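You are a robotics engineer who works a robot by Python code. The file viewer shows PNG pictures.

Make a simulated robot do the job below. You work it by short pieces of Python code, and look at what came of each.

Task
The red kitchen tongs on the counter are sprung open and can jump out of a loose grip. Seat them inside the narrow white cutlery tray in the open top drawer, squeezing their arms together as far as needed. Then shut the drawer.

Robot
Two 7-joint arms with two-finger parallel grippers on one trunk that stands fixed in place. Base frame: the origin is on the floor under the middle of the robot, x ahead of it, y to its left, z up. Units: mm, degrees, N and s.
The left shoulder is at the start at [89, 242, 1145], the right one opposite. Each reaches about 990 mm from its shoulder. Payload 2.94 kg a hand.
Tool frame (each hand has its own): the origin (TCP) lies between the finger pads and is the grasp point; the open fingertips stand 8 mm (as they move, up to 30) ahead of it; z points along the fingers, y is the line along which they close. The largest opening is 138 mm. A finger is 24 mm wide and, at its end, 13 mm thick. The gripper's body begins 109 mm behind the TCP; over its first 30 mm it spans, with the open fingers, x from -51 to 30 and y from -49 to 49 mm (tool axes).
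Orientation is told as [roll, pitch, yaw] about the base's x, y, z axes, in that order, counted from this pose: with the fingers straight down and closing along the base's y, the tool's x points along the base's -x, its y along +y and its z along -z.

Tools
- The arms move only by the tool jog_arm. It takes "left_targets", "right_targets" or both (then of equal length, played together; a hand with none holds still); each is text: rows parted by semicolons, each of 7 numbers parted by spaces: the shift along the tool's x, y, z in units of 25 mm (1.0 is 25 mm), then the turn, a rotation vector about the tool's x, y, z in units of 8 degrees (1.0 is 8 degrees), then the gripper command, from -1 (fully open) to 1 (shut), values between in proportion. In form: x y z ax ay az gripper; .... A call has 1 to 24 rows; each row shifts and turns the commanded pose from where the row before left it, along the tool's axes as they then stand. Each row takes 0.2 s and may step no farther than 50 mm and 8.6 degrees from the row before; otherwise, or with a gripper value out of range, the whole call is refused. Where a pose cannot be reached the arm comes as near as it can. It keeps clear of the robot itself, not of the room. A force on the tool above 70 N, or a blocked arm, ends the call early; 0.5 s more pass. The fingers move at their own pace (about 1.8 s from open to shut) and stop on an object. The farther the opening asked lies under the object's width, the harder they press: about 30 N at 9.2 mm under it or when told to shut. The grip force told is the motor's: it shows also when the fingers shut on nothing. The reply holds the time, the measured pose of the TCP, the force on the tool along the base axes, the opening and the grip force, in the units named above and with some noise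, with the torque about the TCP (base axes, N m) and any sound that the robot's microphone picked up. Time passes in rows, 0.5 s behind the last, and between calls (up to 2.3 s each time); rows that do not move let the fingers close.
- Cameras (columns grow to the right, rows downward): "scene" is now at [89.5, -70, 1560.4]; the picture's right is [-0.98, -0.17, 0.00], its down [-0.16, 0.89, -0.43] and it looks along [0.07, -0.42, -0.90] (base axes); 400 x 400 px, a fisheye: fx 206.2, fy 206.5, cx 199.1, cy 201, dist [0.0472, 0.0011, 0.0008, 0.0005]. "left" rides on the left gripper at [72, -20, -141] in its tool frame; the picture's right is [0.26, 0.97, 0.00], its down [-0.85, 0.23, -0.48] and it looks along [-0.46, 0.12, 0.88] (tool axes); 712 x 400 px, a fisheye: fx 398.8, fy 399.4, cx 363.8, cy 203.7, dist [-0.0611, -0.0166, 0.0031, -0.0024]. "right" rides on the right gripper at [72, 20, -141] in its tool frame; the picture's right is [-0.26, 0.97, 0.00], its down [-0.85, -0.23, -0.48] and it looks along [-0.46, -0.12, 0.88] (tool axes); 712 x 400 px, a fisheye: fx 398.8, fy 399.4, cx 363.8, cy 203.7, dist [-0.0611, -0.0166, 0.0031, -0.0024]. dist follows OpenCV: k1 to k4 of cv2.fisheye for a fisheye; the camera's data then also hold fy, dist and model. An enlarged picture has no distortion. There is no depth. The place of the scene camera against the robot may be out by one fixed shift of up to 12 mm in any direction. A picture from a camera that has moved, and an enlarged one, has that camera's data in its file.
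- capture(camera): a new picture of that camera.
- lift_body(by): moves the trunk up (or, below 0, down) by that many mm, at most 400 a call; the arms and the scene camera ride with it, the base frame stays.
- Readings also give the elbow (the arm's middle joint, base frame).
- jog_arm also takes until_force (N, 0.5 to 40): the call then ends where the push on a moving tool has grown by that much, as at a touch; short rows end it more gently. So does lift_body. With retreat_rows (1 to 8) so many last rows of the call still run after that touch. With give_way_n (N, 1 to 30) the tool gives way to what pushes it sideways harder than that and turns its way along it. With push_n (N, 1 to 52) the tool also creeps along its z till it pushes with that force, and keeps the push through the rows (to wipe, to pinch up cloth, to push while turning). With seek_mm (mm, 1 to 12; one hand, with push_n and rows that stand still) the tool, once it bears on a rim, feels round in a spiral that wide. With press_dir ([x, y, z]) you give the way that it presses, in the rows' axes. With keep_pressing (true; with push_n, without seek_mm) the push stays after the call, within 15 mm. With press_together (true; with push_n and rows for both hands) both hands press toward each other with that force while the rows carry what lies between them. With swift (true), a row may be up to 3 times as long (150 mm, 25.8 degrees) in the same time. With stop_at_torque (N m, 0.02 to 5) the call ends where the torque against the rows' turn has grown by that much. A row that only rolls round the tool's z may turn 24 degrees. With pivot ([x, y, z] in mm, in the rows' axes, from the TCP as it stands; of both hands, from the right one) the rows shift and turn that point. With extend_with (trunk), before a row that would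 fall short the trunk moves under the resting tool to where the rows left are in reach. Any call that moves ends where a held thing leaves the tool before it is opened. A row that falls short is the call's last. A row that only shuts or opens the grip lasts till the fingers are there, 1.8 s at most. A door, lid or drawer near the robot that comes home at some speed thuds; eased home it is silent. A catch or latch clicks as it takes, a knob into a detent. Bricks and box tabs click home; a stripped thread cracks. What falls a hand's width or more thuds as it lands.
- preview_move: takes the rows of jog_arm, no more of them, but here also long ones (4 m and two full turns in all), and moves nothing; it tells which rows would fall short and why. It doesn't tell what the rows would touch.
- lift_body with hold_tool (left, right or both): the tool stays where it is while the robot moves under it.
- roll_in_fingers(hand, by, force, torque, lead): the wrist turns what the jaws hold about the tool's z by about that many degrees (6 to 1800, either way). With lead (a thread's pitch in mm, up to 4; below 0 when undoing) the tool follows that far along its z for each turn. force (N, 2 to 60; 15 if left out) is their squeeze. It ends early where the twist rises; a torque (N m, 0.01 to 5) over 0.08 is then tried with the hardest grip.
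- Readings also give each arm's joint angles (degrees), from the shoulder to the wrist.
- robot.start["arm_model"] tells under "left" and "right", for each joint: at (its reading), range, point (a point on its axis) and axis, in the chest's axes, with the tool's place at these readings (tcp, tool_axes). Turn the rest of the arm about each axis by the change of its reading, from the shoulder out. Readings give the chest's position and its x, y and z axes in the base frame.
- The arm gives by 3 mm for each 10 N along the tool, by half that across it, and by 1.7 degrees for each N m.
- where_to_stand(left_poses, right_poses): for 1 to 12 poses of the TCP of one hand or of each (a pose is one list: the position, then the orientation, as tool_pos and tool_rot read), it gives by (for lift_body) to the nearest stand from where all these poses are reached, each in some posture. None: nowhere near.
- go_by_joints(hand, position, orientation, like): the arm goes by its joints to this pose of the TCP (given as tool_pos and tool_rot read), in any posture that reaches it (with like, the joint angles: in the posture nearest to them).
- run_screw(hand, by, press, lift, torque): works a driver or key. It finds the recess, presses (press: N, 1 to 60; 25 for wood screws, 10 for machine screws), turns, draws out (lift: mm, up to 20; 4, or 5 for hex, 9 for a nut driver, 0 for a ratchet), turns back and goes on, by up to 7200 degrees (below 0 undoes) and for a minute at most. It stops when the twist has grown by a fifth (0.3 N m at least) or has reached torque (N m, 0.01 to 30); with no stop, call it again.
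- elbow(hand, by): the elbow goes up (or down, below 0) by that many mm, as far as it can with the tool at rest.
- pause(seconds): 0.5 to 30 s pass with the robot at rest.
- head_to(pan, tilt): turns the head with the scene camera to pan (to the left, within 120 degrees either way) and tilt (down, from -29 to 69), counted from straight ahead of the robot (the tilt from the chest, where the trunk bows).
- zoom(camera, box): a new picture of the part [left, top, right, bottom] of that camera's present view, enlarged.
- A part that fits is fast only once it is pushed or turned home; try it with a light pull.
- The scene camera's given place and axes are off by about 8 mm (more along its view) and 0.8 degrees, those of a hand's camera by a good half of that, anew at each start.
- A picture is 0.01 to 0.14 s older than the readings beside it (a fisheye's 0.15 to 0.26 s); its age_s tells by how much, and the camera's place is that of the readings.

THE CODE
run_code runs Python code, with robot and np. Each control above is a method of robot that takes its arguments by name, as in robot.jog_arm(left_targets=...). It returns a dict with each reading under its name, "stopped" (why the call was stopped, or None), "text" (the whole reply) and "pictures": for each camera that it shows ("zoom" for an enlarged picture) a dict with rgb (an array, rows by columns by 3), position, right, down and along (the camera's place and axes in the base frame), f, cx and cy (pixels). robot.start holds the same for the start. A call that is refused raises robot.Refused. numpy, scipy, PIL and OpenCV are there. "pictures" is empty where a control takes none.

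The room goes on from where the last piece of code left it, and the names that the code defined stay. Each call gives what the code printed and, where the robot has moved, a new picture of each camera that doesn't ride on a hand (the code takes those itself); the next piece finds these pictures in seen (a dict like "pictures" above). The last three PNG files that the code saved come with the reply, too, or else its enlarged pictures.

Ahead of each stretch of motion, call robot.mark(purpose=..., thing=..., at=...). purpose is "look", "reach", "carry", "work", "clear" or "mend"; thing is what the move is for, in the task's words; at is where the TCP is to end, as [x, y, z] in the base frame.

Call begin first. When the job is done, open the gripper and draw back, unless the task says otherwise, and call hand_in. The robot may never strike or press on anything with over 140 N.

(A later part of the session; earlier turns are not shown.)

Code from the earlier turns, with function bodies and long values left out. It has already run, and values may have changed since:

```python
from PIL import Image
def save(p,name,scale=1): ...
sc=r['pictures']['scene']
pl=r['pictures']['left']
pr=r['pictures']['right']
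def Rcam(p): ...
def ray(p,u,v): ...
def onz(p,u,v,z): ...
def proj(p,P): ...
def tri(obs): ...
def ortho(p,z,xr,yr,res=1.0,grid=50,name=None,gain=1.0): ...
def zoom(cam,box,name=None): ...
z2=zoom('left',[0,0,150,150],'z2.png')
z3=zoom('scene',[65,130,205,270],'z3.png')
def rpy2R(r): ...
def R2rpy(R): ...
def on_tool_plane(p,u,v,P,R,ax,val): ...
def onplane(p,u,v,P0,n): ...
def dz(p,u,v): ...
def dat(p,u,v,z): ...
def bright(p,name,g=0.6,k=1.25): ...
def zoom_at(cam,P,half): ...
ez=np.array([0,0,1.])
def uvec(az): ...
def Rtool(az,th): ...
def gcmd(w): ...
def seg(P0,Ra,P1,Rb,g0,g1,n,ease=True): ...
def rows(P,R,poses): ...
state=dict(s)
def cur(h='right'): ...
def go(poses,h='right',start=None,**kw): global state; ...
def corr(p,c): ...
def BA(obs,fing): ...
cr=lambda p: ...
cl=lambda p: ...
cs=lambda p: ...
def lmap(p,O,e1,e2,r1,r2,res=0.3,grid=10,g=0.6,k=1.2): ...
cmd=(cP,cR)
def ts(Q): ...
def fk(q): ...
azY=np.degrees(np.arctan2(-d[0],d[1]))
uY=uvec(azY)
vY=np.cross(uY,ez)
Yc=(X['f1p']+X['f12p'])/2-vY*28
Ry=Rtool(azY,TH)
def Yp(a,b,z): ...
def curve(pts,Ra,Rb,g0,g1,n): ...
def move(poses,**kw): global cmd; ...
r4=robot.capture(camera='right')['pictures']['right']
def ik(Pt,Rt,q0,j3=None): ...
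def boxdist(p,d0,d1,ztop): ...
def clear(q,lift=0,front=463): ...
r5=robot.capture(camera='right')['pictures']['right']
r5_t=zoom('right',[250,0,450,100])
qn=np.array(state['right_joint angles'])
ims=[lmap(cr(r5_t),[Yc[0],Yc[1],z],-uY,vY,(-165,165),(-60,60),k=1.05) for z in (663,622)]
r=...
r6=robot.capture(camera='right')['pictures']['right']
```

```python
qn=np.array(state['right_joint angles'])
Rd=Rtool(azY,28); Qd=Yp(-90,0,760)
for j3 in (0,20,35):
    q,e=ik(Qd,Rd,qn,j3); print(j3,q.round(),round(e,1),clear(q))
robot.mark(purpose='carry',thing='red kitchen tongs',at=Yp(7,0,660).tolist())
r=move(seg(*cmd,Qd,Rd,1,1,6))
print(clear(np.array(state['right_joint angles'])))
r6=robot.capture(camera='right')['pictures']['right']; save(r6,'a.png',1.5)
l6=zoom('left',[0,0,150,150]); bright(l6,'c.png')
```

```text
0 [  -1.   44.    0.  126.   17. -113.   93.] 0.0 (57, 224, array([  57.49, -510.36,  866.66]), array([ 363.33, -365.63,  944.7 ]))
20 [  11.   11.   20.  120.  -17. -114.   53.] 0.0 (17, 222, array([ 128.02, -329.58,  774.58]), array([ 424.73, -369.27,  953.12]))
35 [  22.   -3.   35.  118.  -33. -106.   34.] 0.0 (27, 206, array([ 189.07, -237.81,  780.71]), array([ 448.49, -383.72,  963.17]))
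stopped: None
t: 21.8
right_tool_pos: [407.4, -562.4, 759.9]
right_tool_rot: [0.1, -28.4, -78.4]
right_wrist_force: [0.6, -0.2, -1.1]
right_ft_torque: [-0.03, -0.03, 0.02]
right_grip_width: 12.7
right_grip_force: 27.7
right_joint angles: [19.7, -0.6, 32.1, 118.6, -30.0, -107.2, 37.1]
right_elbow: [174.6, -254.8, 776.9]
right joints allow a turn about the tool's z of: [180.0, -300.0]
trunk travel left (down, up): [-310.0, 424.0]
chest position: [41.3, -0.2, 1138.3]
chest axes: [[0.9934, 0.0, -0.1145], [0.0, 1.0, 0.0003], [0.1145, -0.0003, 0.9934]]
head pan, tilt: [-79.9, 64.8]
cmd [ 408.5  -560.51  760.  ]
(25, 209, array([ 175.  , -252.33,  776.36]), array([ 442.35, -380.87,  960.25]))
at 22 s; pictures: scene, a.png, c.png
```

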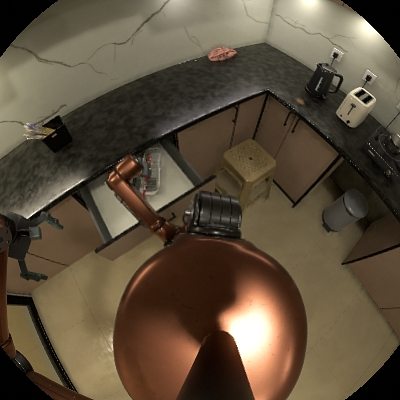

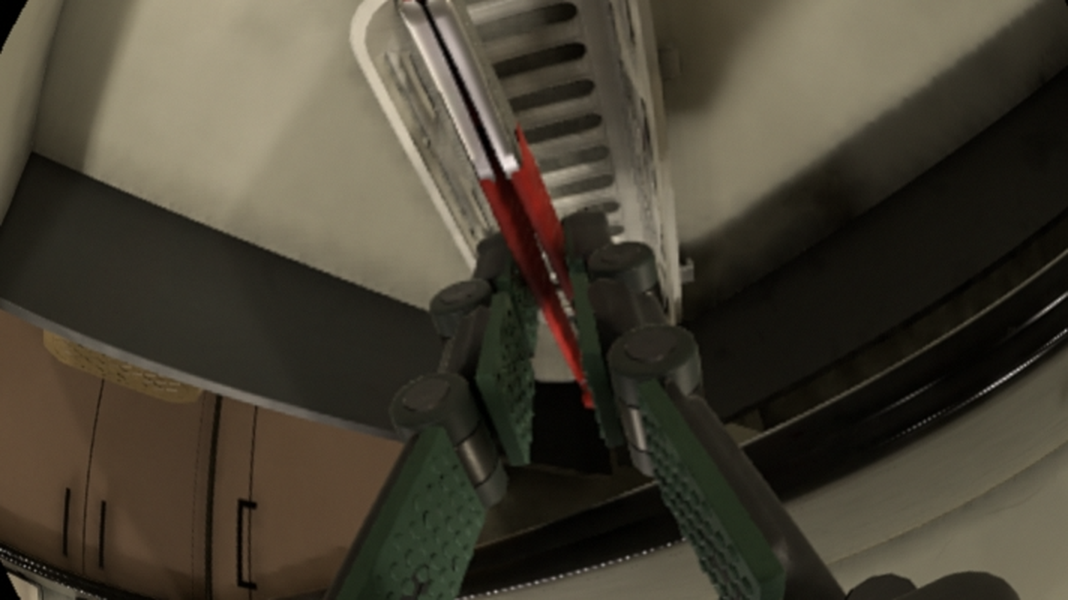

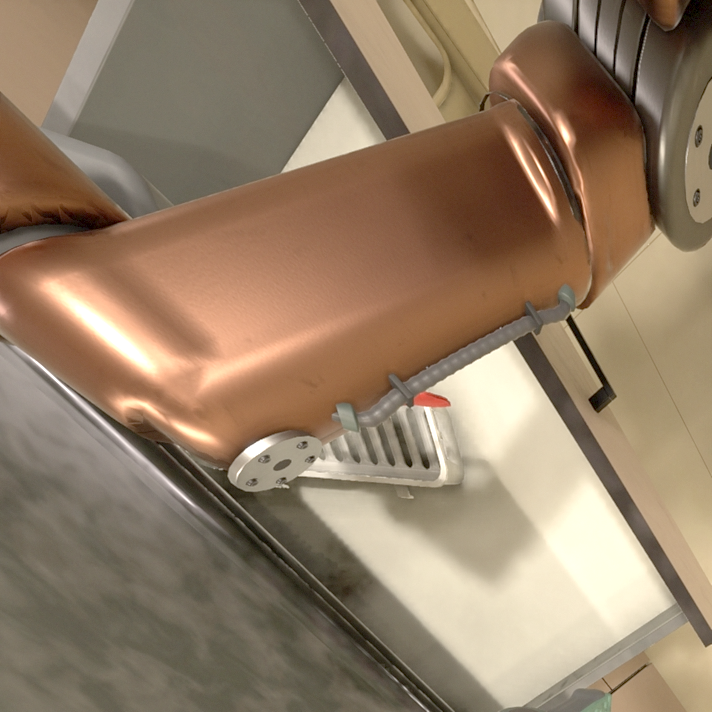

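```python
robot.mark(purpose='carry',thing='red kitchen tongs',at=Yp(7,0,660).tolist())
r=robot.lift_body(by=200,hold_tool='right'); print(r['text']); state.update({k:v for k,v in r.items() if k!='pictures'})
qn=np.array(state['right_joint angles']); print(clear(qn))
for a,z in ((-40,720),(7,710),(7,659)):
    for j3 in (0,15,30,45,70):
        q,e=ik(Yp(a,0,z),Ry,qn,j3); print(a,z,j3,q.round(),round(e,1),clear(q))
r7=robot.capture(camera='right')['pictures']['right']; save(r7,'a.png',1.5)
```

```text
t: 25.5
left_tool_pos: [502.5, -89.3, 1266.1]
left_tool_rot: [0.1, 0.2, 0.0]
left_wrist_force: [-0.1, -0.4, -0.1]
left_ft_torque: [0.0, 0.01, -0.01]
left_grip_width: 138.2
left_grip_force: 0.0
left_joint angles: [92.4, 21.5, -50.4, 95.0, 94.9, -112.3, 93.1]
left_elbow: [421.7, 235.7, 1389.0]
right_tool_pos: [406.5, -561.9, 757.8]
right_tool_rot: [0.1, -28.4, -78.4]
right_wrist_force: [-0.5, -0.4, -0.5]
right_ft_torque: [-0.03, 0.01, 0.01]
right_grip_width: 12.7
right_grip_force: 27.9
right_joint angles: [8.8, -5.1, 31.0, 89.6, -30.1, -75.3, 52.3]
right_elbow: [104.8, -230.9, 967.4]
trunk travel left (down, up): [-510.0, 224.0]
chest position: [6.8, 1.3, 1339.6]
chest axes: [[0.9998, 0.0, -0.0174], [0.0, 1.0, 0.0003], [0.0174, -0.0003, 0.9998]]
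head pan, tilt: [-79.9, 64.8]
(128, 223, array([ 104.26, -227.67,  971.86]), array([ 423.05, -368.34,  951.97]))
-40 720 0 [ -0.  19.   0.  78. -19. -71.  85.] 0.0 (61, 178, array([  51.98, -369.42,  985.07]), array([ 379.78, -383.79,  867.24]))
-40 720 15 [  3.   8.  15.  76. -29. -66.  74.] 0.0 (63, 178, array([  72.76, -307.55,  971.35]), array([ 397.9 , -382.74,  869.27]))
-40 720 30 [  9.  -1.  30.  75. -38. -60.  64.] 0.0 (67, 178, array([ 104.09, -255.09,  971.41]), array([ 413.27, -384.22,  872.81]))
-40 720 45 [ 15.  -8.  45.  74. -46. -54.  55.] 0.0 (74, 176, array([ 140.46, -214.71,  981.72]), array([ 425.81, -387.23,  877.07]))
-40 720 70 [ 29. -14.  70.  73. -56. -43.  43.] 0.0 (91, 164, array([ 203.72, -172.58, 1013.31]), array([ 441.94, -394.07,  884.82]))
7 710 0 [  3.  23.   0.  70. -15. -66.  86.] 0.0 (70, 139, array([  71.61, -395.48,  997.06]), array([ 388.95, -429.87,  857.23]))
7 710 15 [  6.  14.  15.  69. -25. -62.  75.] 0.0 (68, 139, array([  90.98, -342.54,  981.47]), array([ 406.05, -428.77,  859.06]))
7 710 30 [ 11.   6.  30.  67. -34. -57.  65.] 0.0 (71, 139, array([ 120.  , -296.29,  978.15]), array([ 421.02, -430.01,  862.35]))
7 710 45 [ 17.  -0.  45.  66. -42. -52.  56.] 0.0 (77, 137, array([ 154.21, -259.59,  984.89]), array([ 433.59, -432.8 ,  866.44]))
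7 710 70 [ 29.  -6.  70.  65. -54. -42.  44.] 0.0 (96, 125, array([ 214.77, -220.34, 1011.86]), array([ 449.99, -439.39,  874.05]))
7 659 0 [  6.  21.   0.  58. -19. -57.  90.] 0.0 (33, 116, array([  93.91, -381.66,  994.8 ]), array([ 382.87, -430.9 ,  806.07]))
7 659 15 [  9.  14.  15.  56. -29. -53.  81.] 0.0 (32, 116, array([ 109.8 , -341.1 ,  984.76]), array([ 396.83, -429.04,  806.83]))
7 659 30 [ 13.   7.  30.  54. -38. -49.  73.] 0.0 (34, 116, array([ 132.79, -305.73,  982.92]), array([ 409.3 , -428.86,  808.64]))
7 659 45 [ 18.   2.  45.  53. -47. -44.  65.] 0.0 (40, 116, array([ 160.02, -277.32,  987.99]), array([ 420.04, -429.86,  811.08]))
7 659 70 [ 28.  -2.  70.  52. -62. -35.  56.] 0.0 (54, 116, array([ 209.1 , -246.4 , 1007.86]), array([ 434.17, -432.97,  815.67]))
at 26 s; pictures: scene, a.png
```

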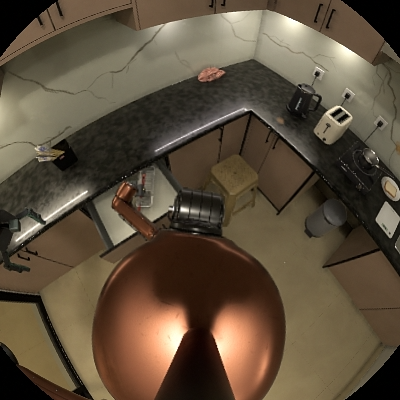

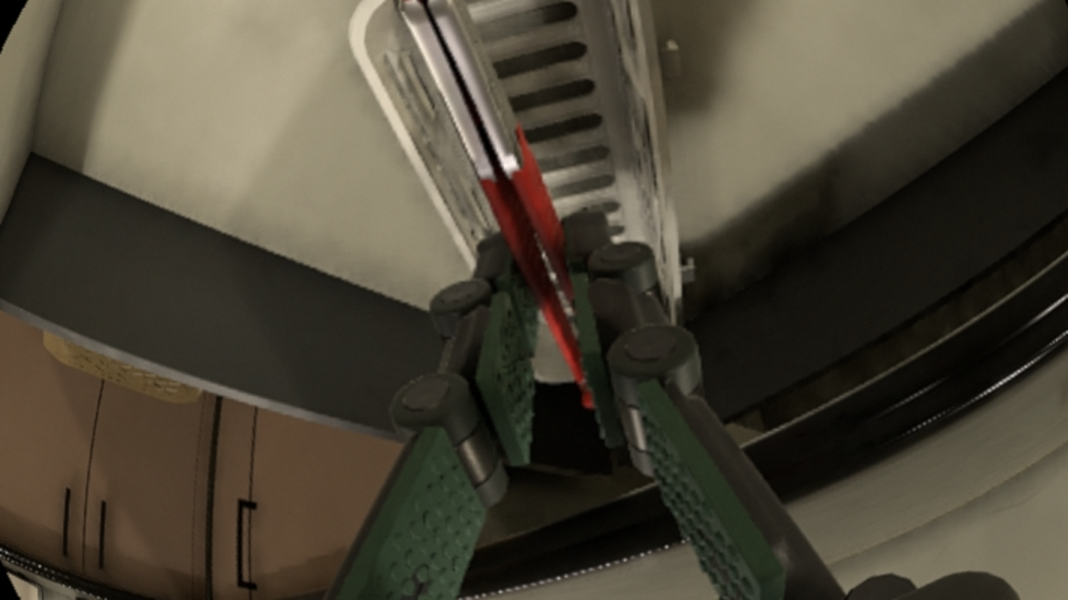

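```python
P,R=cur(); cmd=((P+cmd[0])/2,Rtool(azY,28.2))
poses=curve([cmd[0],Yp(-40,0,728),Yp(4,0,708)],cmd[1],Ry,1,1,8)
robot.mark(purpose='carry',thing='red kitchen tongs',at=Yp(7,0,660).tolist())
r=move(poses)
print(clear(np.array(state['right_joint angles'])))
r8=robot.capture(camera='right')['pictures']['right']
def ys(Q): return np.array([-(Q-Yc)@uY,(Q-Yc)@vY,Q[2]])
print(ys(cur()[0]))
r8_w=zoom('right',[0,0,712,12]); bright(r8_w,'a.png',0.7,1.1)
r8_h=zoom('right',[320,190,450,310]); bright(r8_h,'b.png',0.6,1.3)
s5=zoom_at('scene',Yp(0,0,670),28); im=bright(s5,'c.png'); Image.fromarray(im).resize((800,800),Image.LANCZOS).save('c.png')
```

```text
stopped: None
t: 27.6
right_tool_pos: [427.0, -653.9, 707.6]
right_tool_rot: [0.1, -38.0, -78.6]
right_wrist_force: [-0.5, -0.3, -1.7]
right_ft_torque: [-0.02, 0.04, 0.01]
right_grip_width: 12.7
right_grip_force: 27.5
right_joint angles: [11.2, 4.3, 31.8, 67.4, -35.7, -56.5, 63.9]
right_elbow: [124.2, -289.3, 976.1]
right joints allow a turn about the tool's z of: [130.0, -350.0]
trunk travel left (down, up): [-510.0, 224.0]
chest position: [6.8, 1.3, 1339.6]
chest axes: [[0.9998, 0.0, -0.0173], [0.0, 1.0, 0.0003], [0.0173, -0.0003, 0.9998]]
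head pan, tilt: [-79.9, 64.8]
cmd [ 427.29 -652.62  708.  ]
(70, 141, array([ 122.55, -288.2 ,  977.77]), array([ 421.47, -426.4 ,  861.65]))
[  5.2   -0.54 707.6 ]
at 28 s; pictures: scene, a.png, b.png, c.png
```

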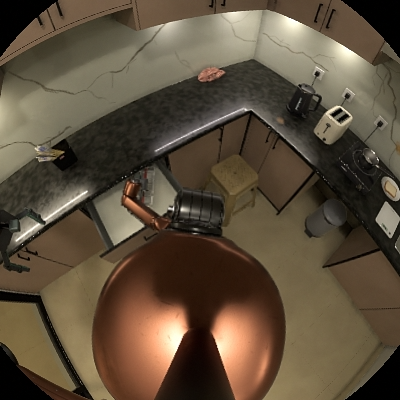

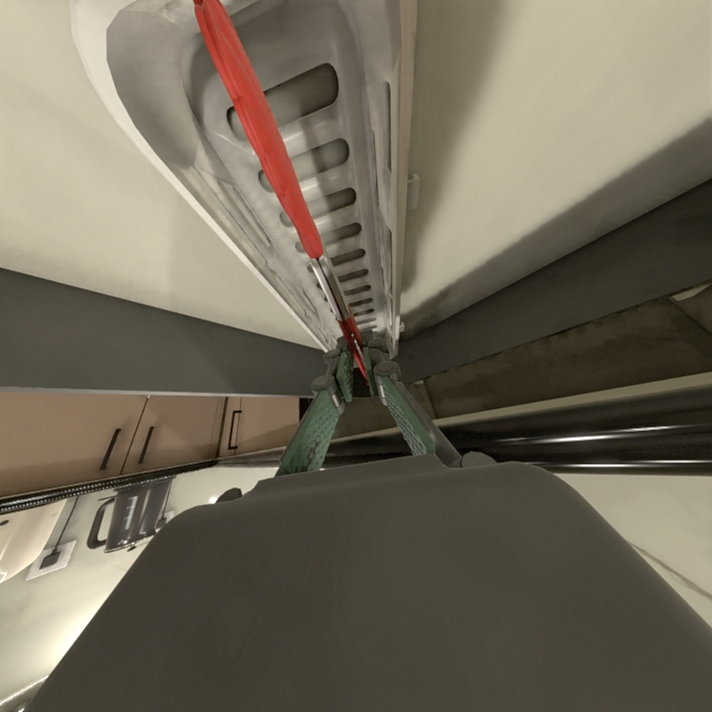

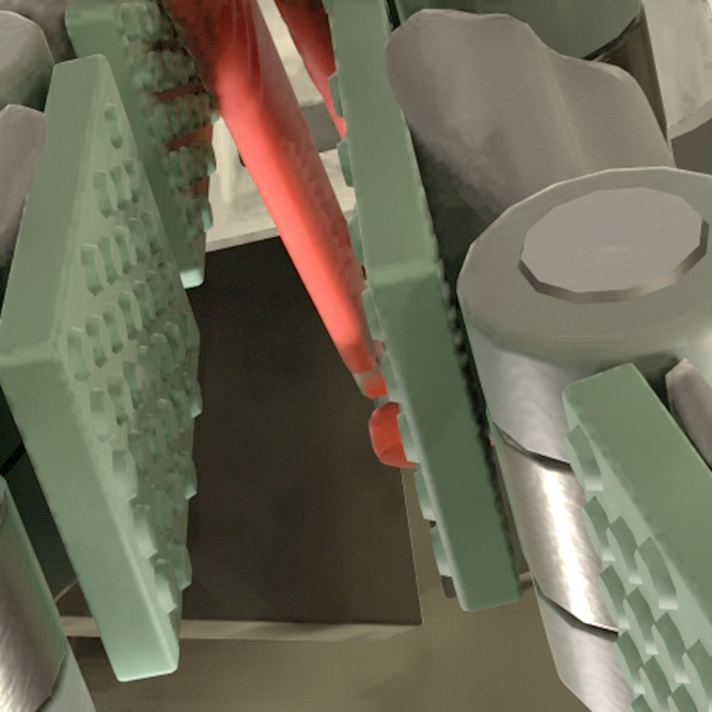

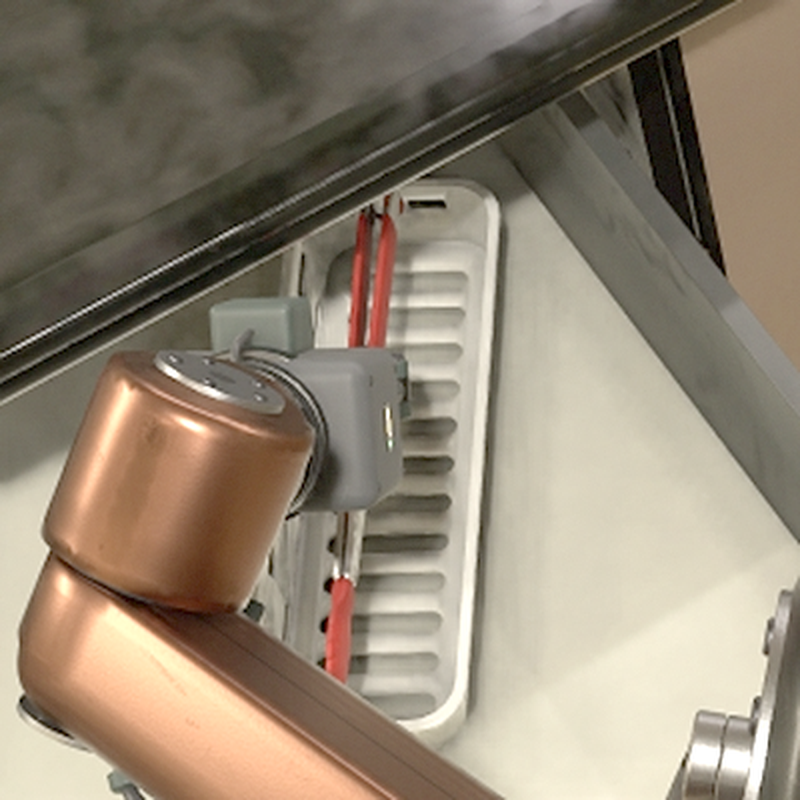

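```python
try:
    r8_w2=zoom('right',[0,0,712,4])
except Exception as e:
    print(e); r8_w2=r8_w
bright(r8_w2,'a.png',0.7,1.1)
ims=[lmap(cr(r8_w2),[Yc[0],Yc[1],z],-uY,vY,(-160,-60),(-60,60),0.25,k=1.05) for z in (686,663,622)]
Image.fromarray(np.hstack(ims)).save('b.png')
l8=zoom('left',[0,0,200,100]); bright(l8,'c.png')
```

```text
at 28 s; pictures: a.png, b.png, c.png
```

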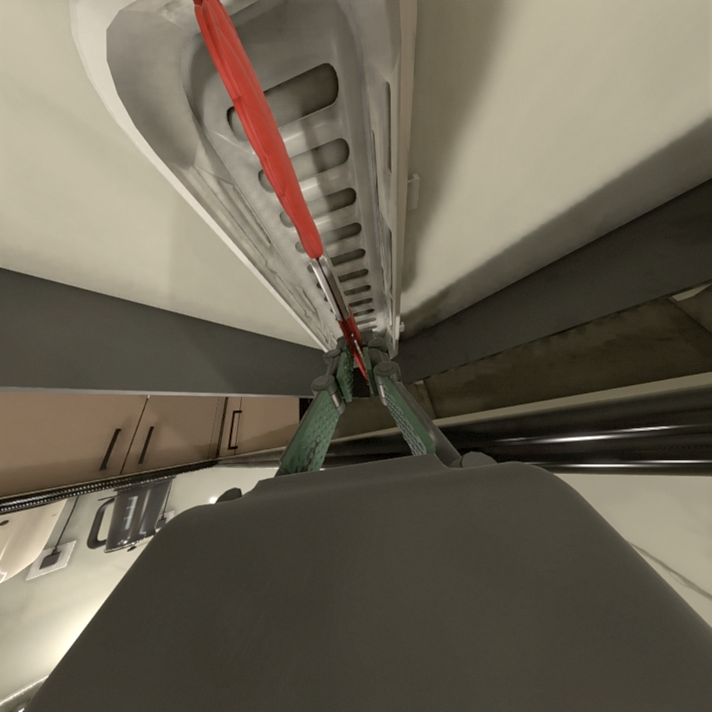

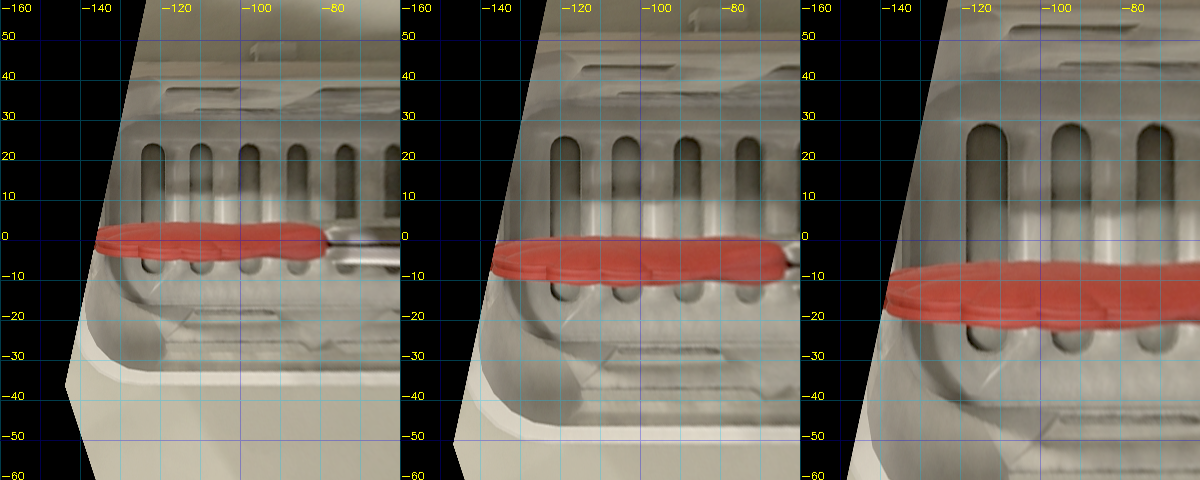

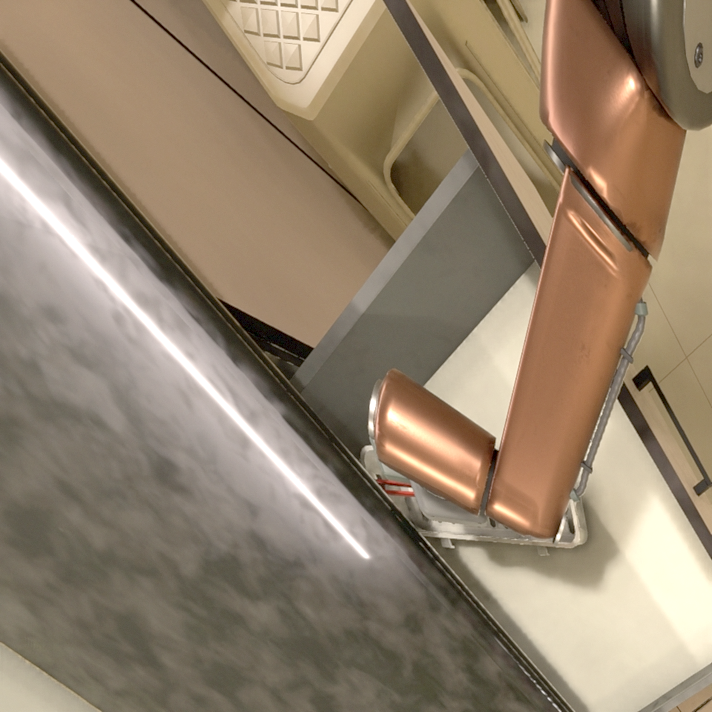

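```python
robot.mark(purpose='carry',thing='red kitchen tongs',at=Yp(7.5,1,659).tolist())
poses=[(Yp(a,1,z),Ry,1) for a,z in [(5.5,704),(6.5,699),(7,694),(7.2,689),(7.2,684),(7.2,679),(7.2,674),(7.2,669),(7.2,665),(7.2,662),(7.2,660),(7.2,659)]]
r=move(poses,until_force=2.5)
print(ys(cur()[0]),clear(np.array(state['right_joint angles'])))
r9_w=zoom('right',[0,0,712,12]); bright(r9_w,'a.png',0.7,1.1)
r9_h=zoom('right',[320,190,450,310]); bright(r9_h,'b.png',0.6,1.3)
s6=zoom_at('scene',Yp(0,0,670),28); im=bright(s6,'c.png'); Image.fromarray(im).resize((800,800),Image.LANCZOS).save('c.png')
```

```text
stopped: None
t: 30.6
right_tool_pos: [426.8, -656.1, 659.7]
right_tool_rot: [0.1, -38.0, -78.5]
right_wrist_force: [-0.2, -0.2, -0.3]
right_ft_torque: [-0.02, -0.01, -0.02]
right_grip_width: 12.7
right_grip_force: 27.6
right_joint angles: [12.7, 6.6, 31.2, 55.0, -38.9, -48.8, 71.5]
right_elbow: [130.3, -306.5, 983.6]
right joints allow a turn about the tool's z of: [120.0, -350.0]
trunk travel left (down, up): [-510.0, 224.0]
chest position: [6.7, 1.2, 1339.6]
chest axes: [[0.9999, 0.0, -0.0173], [0.0, 1.0, 0.0004], [0.0173, -0.0004, 0.9999]]
head pan, tilt: [-79.9, 64.8]
cmd [ 428.91 -655.55  659.  ]
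[  7.31  -1.17 659.7 ] (35, 117, array([ 133.08, -302.02,  982.36]), array([ 409.38, -428.09,  809.75]))
at 31 s; pictures: scene, a.png, b.png, c.png
```

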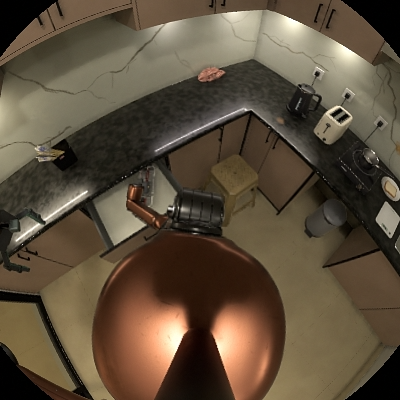

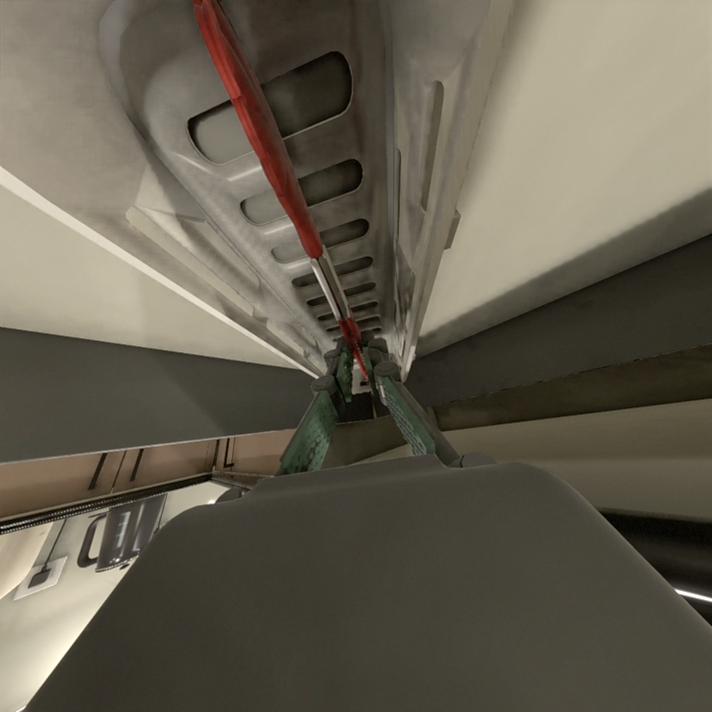

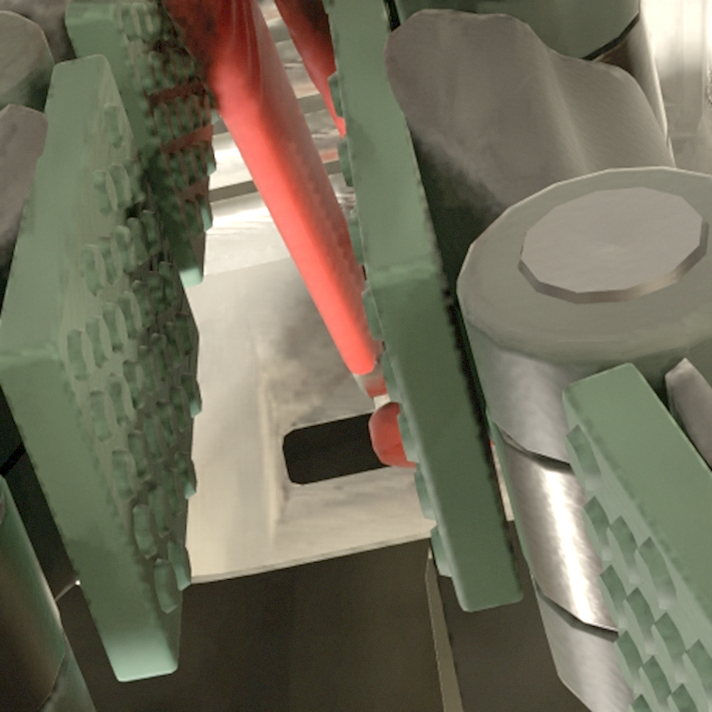

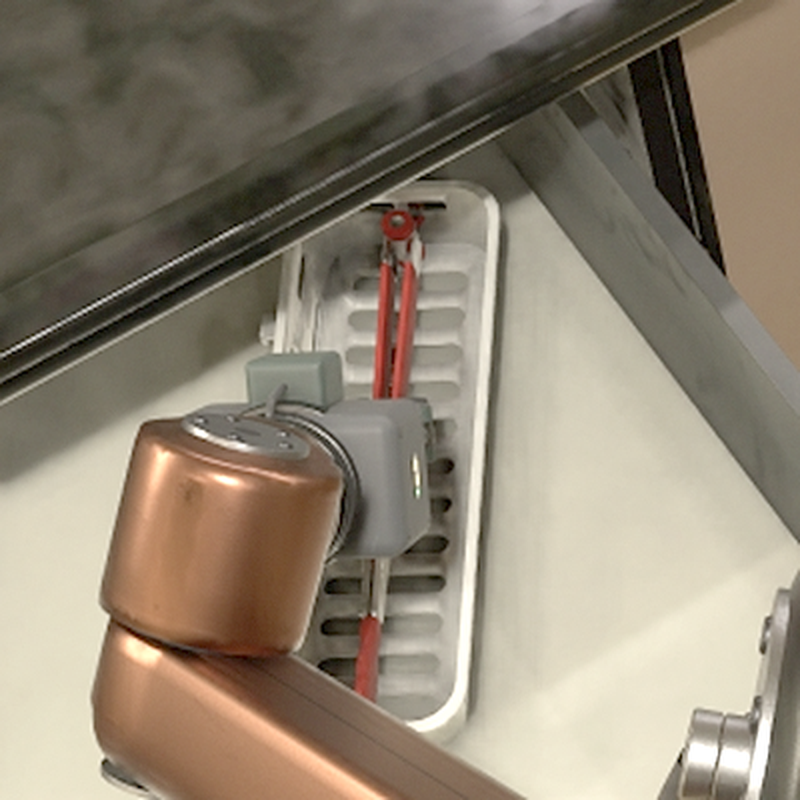

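```python
robot.mark(purpose='clear',thing='red kitchen tongs',at=Yp(7.2,2,658).tolist())
Q=Yp(7.2,2.3,658)
poses=[(Q,Ry,1)]+[(Q,Ry,gcmd(w)) for w in (8,13,17,21,25,29,33,37,41,45,45,45)]
r=move(poses)
print(ys(cur()[0]))
r10_w=zoom('right',[0,0,712,12]); bright(r10_w,'a.png',0.7,1.1)
r10_h=zoom('right',[200,60,540,320]); bright(r10_h,'b.png',0.6,1.2)
s7=zoom_at('scene',Yp(0,0,670),28); im=bright(s7,'c.png'); Image.fromarray(im).resize((800,800),Image.LANCZOS).save('c.png')
```

```text
stopped: None
t: 33.6
right_tool_pos: [428.9, -656.1, 657.3]
right_tool_rot: [-0.1, -37.7, -78.3]
right_wrist_force: [-0.2, -0.3, -0.4]
right_mean force: [0.06, 0.01, -0.5]
right_ft_torque: [-0.01, -0.02, -0.01]
right_grip_width: 45.2
right_grip_force: 0.0
right_joint angles: [13.1, 6.8, 31.2, 54.4, -38.8, -48.8, 71.5]
right_elbow: [136.9, -305.0, 984.3]
right joints allow a turn about the tool's z of: [110.0, -350.0]
trunk travel left (down, up): [-510.0, 224.0]
chest position: [6.7, 1.3, 1339.6]
chest axes: [[0.9999, 0.0, -0.0173], [0.0, 1.0, 0.0003], [0.0173, -0.0003, 0.9999]]
head pan, tilt: [-79.9, 64.8]
cmd [ 430.18 -655.29  658.  ]
[  7.73   0.88 657.3 ]
at 34 s; pictures: scene, a.png, b.png, c.png
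```

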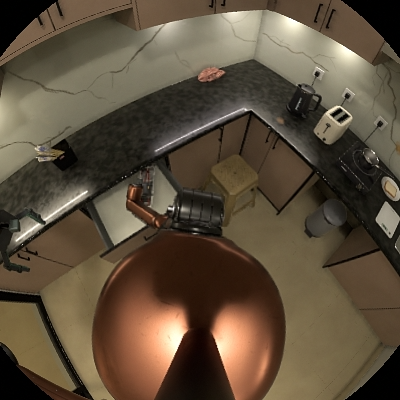

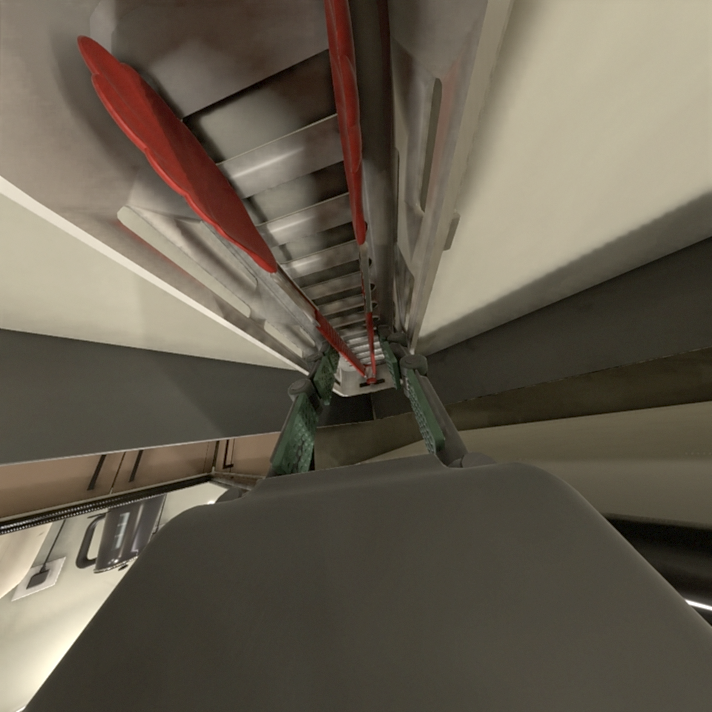

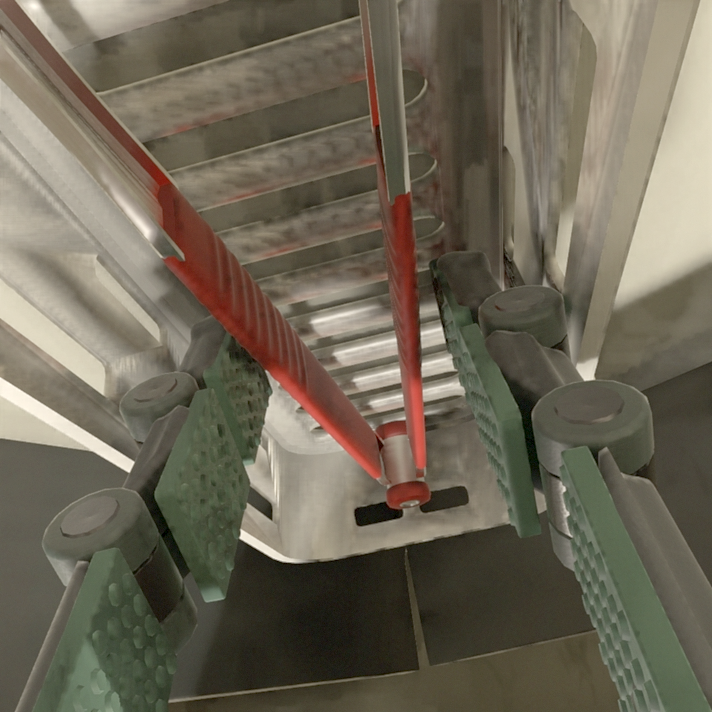

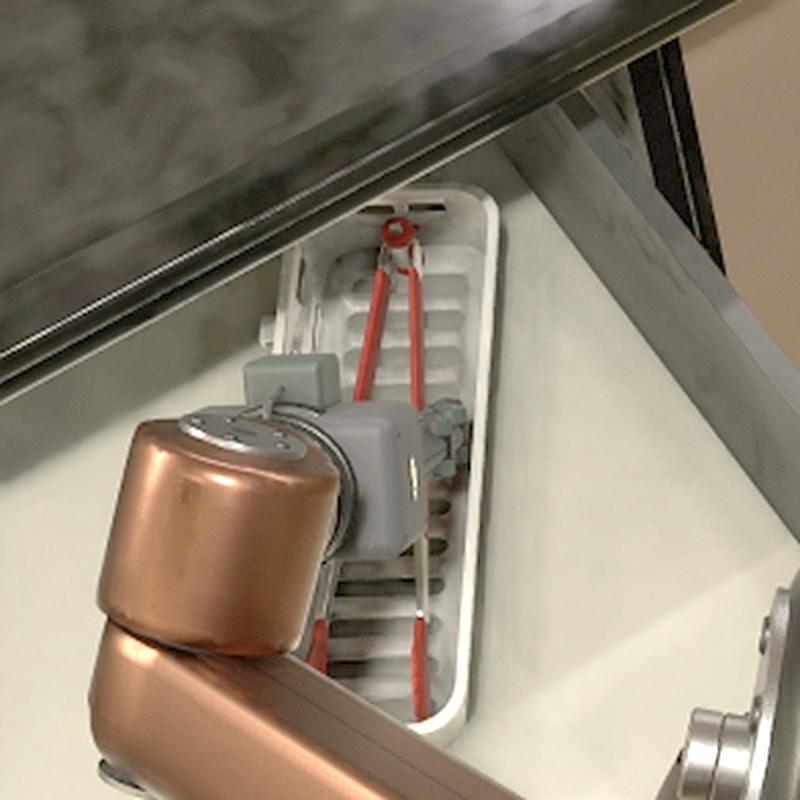

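```python
nD=np.array([1,-1,0])/2**.5; mD=np.array([1,1,0])/2**.5
def dm(Q): return np.array([Q@nD,Q@mD,Q[2]])
def Dp(d,m,z): return nD*d+mD*m+ez*z
def vline(o):
    A=[];b=[]
    for p,u,v in o:
        d=ray(p,u,v); n=np.array([-d[1],d[0]]); n/=np.linalg.norm(n); A.append(n); b.append(n@p['position'][:2])
    x=np.linalg.lstsq(np.array(A),np.array(b),rcond=None)[0]; return dm(np.array([*x,0])),np.array(A)@x-b
print(vline([(cr(r4),265/1.5,335/1.5),(cr(r4),265/1.5,405/1.5),(cr(pr),198/1.5,133/1.5),(cr(pr),110/1.5,183/1.5)]))
Q,e=tri([(cl(pl),492/1.5,328/1.5),(cs(sc),172/2.5,663/2.5)]); print(dm(Q),e)
print('front outer top edge',[dm(onz(cl(l8),u,v,772)) for u,v in [(384,0),(636,387),(712,540)]])
print('handle',[dm(tri([(cl(l8),*a),(cl(z2),*b),(cs(z3),*c)])[0]) for a,b,c in [((647,366),(502,196),(332,239))]])
def push_pose(d,m,z,th):
    Rp=Rtool(45,th); return Dp(d,m,z)-Rp@np.array([-12,0,30.]),Rp
Pp,Rp=push_pose(445,-70,733,36); print(Pp,dm(Pp))
c0=cmd[0]
up=[(c0+ez*k,Ry,gcmd(45)) for k in (5,14,26,40)]
out=curve([c0+ez*40,Yp(-25,0,745),Yp(-90,-12,815),Yp(-170,-40,840)],Ry,Rtool(25,34),gcmd(45),gcmd(40),8)
print(robot.preview_move(right_targets=rows(*cmd,up+out+[(Dp(470,-75,840),Rtool(40,34),0),(Dp(410,-70,825),Rp,0),(Pp,Rp,0),(*push_pose(812,-70,733,48),0)]))['text'])
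```

```text
(array([ 818.87, -823.8 ,    0.  ]), array([ 0.49, -0.53,  1.97, -1.94]))
[772.36 705.59 168.8 ] [8.5, 8.5]
front outer top edge [array([ 475.05, -362.07,  772.  ]), array([450.69, -76.82, 772.  ]), array([463.33,  82.83, 772.  ])]
handle [array([ 433.26, -112.64,  710.61])]
[ 245.83 -344.83  750.22] [417.66 -70.   750.22]
every row is in reach
at 34 s; pictures: scene
```

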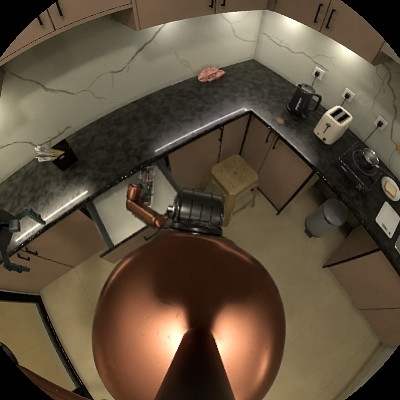

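```python
Pp,Rp=push_pose(445,-180,705,38); print(dm(Pp))
up=[(c0+ez*k,Ry,gcmd(45)) for k in (4,11,21,34)]
out=curve([c0+ez*34,Yp(-25,0,745),Yp(-90,-20,812),Dp(560,-110,838),Dp(450,-165,835),Dp(408,-180,790),Pp],Ry,Rp,gcmd(45),gcmd(45),20)
for Q,S,_ in out:
    T=np.array([Q+S@np.array([x,y,30.]) for x in (-12,12) for y in (-36,36)]); print(dm(Q),'tip d',(T@nD).min().round(),(T@nD).max().round(),'z',T[:,2].min().round())
pv=robot.preview_move(right_targets=rows(*cmd,up+out))['text']; print(pv)
assert pv.startswith('every row')
robot.mark(purpose='clear',thing='red kitchen tongs',at=(c0+ez*34).tolist())
r=move(up)
r11=zoom('right',[200,60,540,320]); bright(r11,'a.png',0.6,1.2)
if r['stopped'] is None and abs(r['right_wrist_force'][2])<2.5:
    robot.mark(purpose='reach',thing='top drawer',at=Pp.tolist())
    r=move(out)
r12=robot.capture(camera='right')['pictures']['right']; save(r12,'b.png',1.5)
s8=zoom_at('scene',Yp(0,0,670),28); im=bright(s8,'c.png'); Image.fromarray(im).resize((800,800),Image.LANCZOS).save('c.png')
```

```text
[ 417.07 -180.    721.25]
[ 763.94 -156.6   700.64] tip d 752.0 807.0 z 670.0
[ 757.71 -152.74  713.86] tip d 746.0 800.0 z 683.0
[ 748.55 -147.83  730.61] tip d 738.0 791.0 z 700.0
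[ 736.22 -141.86  749.68] tip d 727.0 778.0 z 719.0
[ 719.62 -135.74  772.21] tip d 711.0 761.0 z 741.0
[ 698.4  -129.88  795.41] tip d 691.0 739.0 z 764.0
[ 673.21 -123.95  812.41] tip d 667.0 713.0 z 781.0
[ 641.57 -116.37  823.68] tip d 637.0 681.0 z 793.0
[ 604.52 -109.4   832.9 ] tip d 601.0 643.0 z 802.0
[ 568.6  -108.48  837.74] tip d 567.0 606.0 z 807.0
[ 536.54 -118.46  837.88] tip d 536.0 573.0 z 807.0
[ 502.78 -136.29  837.29] tip d 504.0 538.0 z 806.0
[ 471.11 -154.52  836.19] tip d 474.0 505.0 z 805.0
[ 444.61 -167.16  833.81] tip d 449.0 477.0 z 803.0
[ 418.8  -176.42  813.74] tip d 424.0 450.0 z 783.0
[ 408.   -180.    788.88] tip d 414.0 439.0 z 758.0
[ 408.44 -180.    767.55] tip d 416.0 438.0 z 737.0
[ 410.46 -180.    747.91] tip d 419.0 439.0 z 717.0
[ 413.82 -180.    731.93] tip d 422.0 442.0 z 701.0
[ 417.07 -180.    721.25] tip d 426.0 445.0 z 690.0
every row is in reach
stopped: None
t: 35.5
right_tool_pos: [429.1, -655.6, 691.7]
right_tool_rot: [-0.1, -37.7, -78.3]
right_wrist_force: [-0.4, -0.6, -0.1]
right_ft_torque: [0.01, 0.02, -0.01]
right_grip_width: 45.2
right_grip_force: 0.0
right_joint angles: [12.0, 5.1, 31.9, 63.1, -36.5, -54.1, 65.9]
right_elbow: [128.9, -295.5, 979.5]
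right joints allow a turn about the tool's z of: [130.0, -350.0]
trunk travel left (down, up): [-510.0, 224.0]
chest position: [6.7, 1.3, 1339.6]
chest axes: [[0.9999, 0.0, -0.0173], [0.0, 1.0, 0.0003], [0.0173, -0.0003, 0.9999]]
head pan, tilt: [-79.9, 64.8]
cmd [ 430.18 -655.29  692.  ]
stopped: None
t: 40.1
right_tool_pos: [168.3, -424.7, 721.4]
right_tool_rot: [0.1, -38.0, -45.2]
right_wrist_force: [-0.1, -0.4, -0.5]
right_ft_torque: [0.05, 0.04, 0.0]
right_grip_width: 45.2
right_grip_force: 0.0
right_joint angles: [-49.0, -5.0, -3.7, 111.6, -33.8, -35.4, 54.0]
right_elbow: [-235.9, -182.7, 1067.6]
right joints allow a turn about the tool's z of: [10.0, -350.0]
trunk travel left (down, up): [-510.0, 224.0]
chest position: [6.4, 1.6, 1340.0]
chest axes: [[0.9999, 0.0, -0.017], [0.0, 1.0, 0.0001], [0.017, -0.0001, 0.9999]]
head pan, tilt: [-79.9, 64.8]
cmd [ 167.64 -422.2   721.25]
at 40 s; pictures: scene, a.png, b.png, c.png
```

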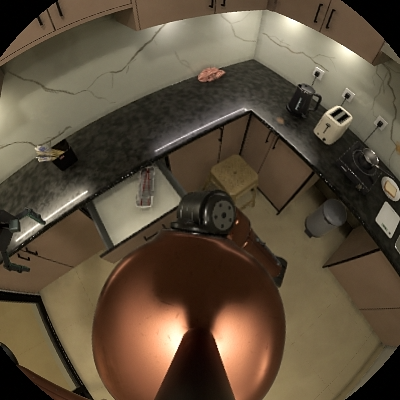

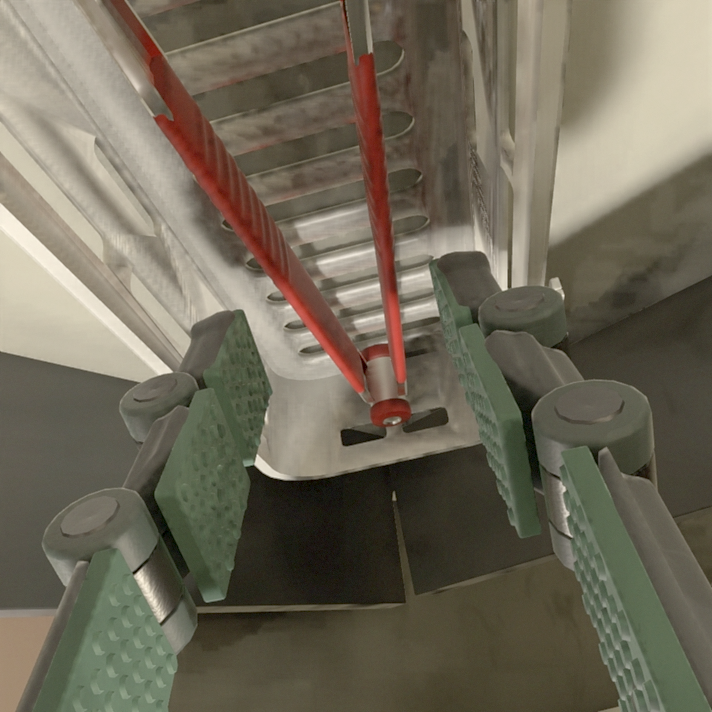

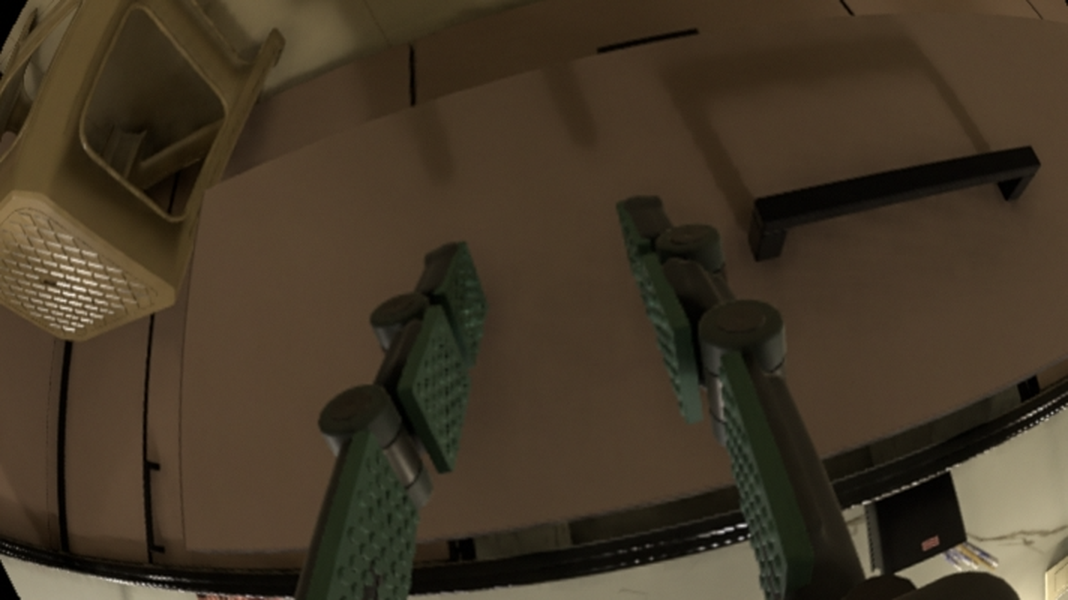

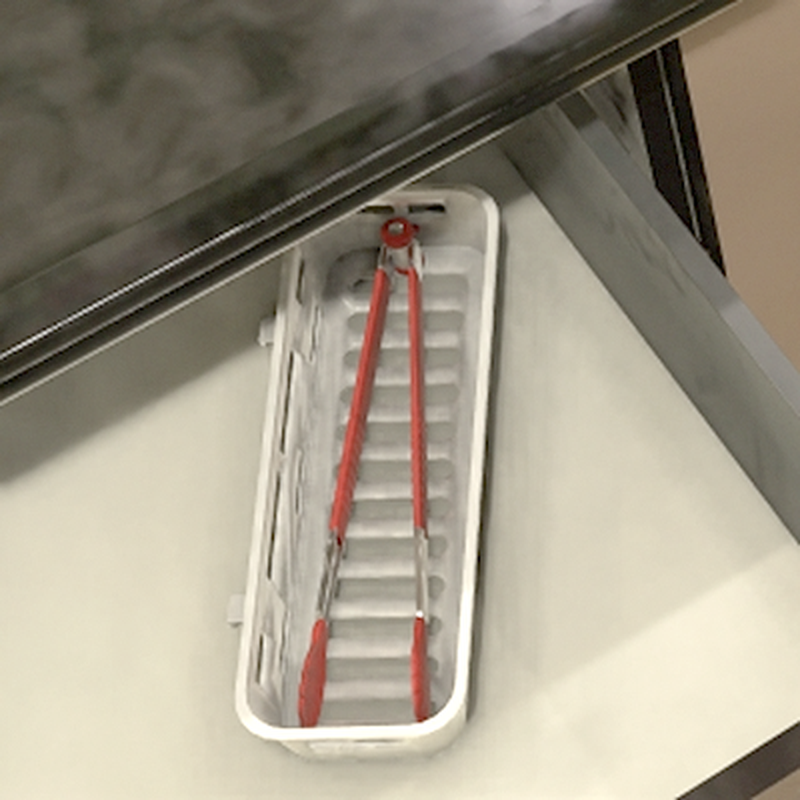

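```python
for n,a,b in [('hA',(176,260),(166,120)),('hB',(401,195),(364,55)),('cap',(410,504),(392,420))]:
    Q,e=tri([(cr(r10_h),*a),(cr(r11),*b)]); print(n,ys(Q),e)
l9=zoom('left',[0,0,120,60]); bright(l9,'a.png')
print('handle foot',dm(onplane(cr(r12),767/1.5,258/1.5,Dp(463,0,0),nD)),'top edge',dm(onplane(cr(r12),570/1.5,521/1.5,Dp(463,0,0),nD)))
print(vline([(cr(r4),265/1.5,335/1.5),(cr(r4),265/1.5,405/1.5),(cr(pr),198/1.5,133/1.5),(cr(pr),110/1.5,183/1.5),(cr(r12),148/1.5,380/1.5)]))
def pp(d): return (*push_pose(d,-180,705,38),gcmd(45))
ds=[451,457,462,467,474,485,502,523,546,570,594,618,642,666,690,712,732,749,762,772,779]
print(robot.preview_move(right_targets=rows(*cmd,[pp(d) for d in ds+[835]]))['text'])
```

```text
hA [-36.92 -17.74 649.84] [0.6, 0.6]
hB [-37.65  19.86 649.06] [0.5, 0.5]
cap [114.28   1.56 657.73] [0.4, 0.4]
handle foot [ 463.   -111.66  702.58] top edge [ 463.   -193.3   772.73]
(array([ 818.3 , -821.42,    0.  ]), array([ 0.73, -0.29,  3.17, -0.71, -2.86]))
every row is in reach
at 40 s; pictures: scene, a.png
```

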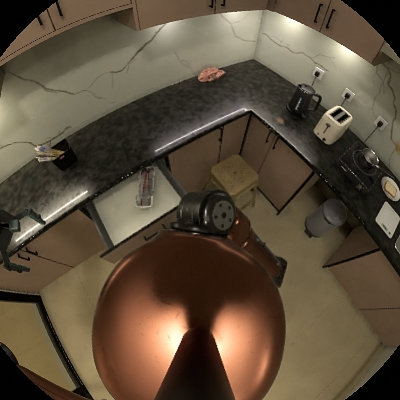

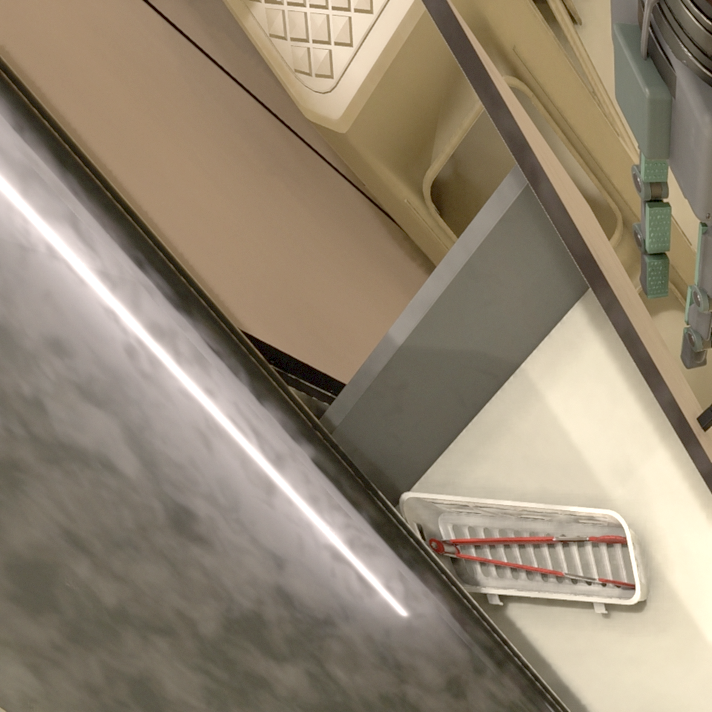

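```python
robot.mark(purpose='work',thing='top drawer',at=pp(818)[0].tolist())
r=move([pp(d) for d in ds])
print(dm(cur()[0]+cur()[1]@np.array([-12,0,30.])))
r13=robot.capture(camera='right')['pictures']['right']; im=bright(r13,'a.png'); Image.fromarray(im).resize((1068,600),Image.LANCZOS).save('a.png')
l10=zoom('left',[0,0,200,160]); bright(l10,'b.png')
```

```text
stopped: None
t: 44.7
right_tool_pos: [401.9, -657.7, 718.5]
right_tool_rot: [0.1, -37.5, -45.1]
right_wrist_force: [-3.0, 3.0, 0.0]
right_ft_torque: [0.03, 0.12, 0.14]
right_grip_width: 45.2
right_grip_force: 0.0
right_joint angles: [-11.1, 24.8, 6.3, 84.7, -0.8, -47.1, 47.2]
right_elbow: [-24.2, -407.9, 1003.1]
right joints allow a turn about the tool's z of: [260.0, -350.0]
trunk travel left (down, up): [-510.0, 224.0]
chest position: [6.4, 1.5, 1340.1]
chest axes: [[0.9999, 0.0, -0.017], [0.0, 1.0, 0.0002], [0.017, -0.0002, 0.9999]]
head pan, tilt: [-79.9, 64.8]
cmd [ 403.81 -658.37  721.25]
[ 777.03 -180.87  702.  ]
at 45 s; pictures: scene, a.png, b.png
```

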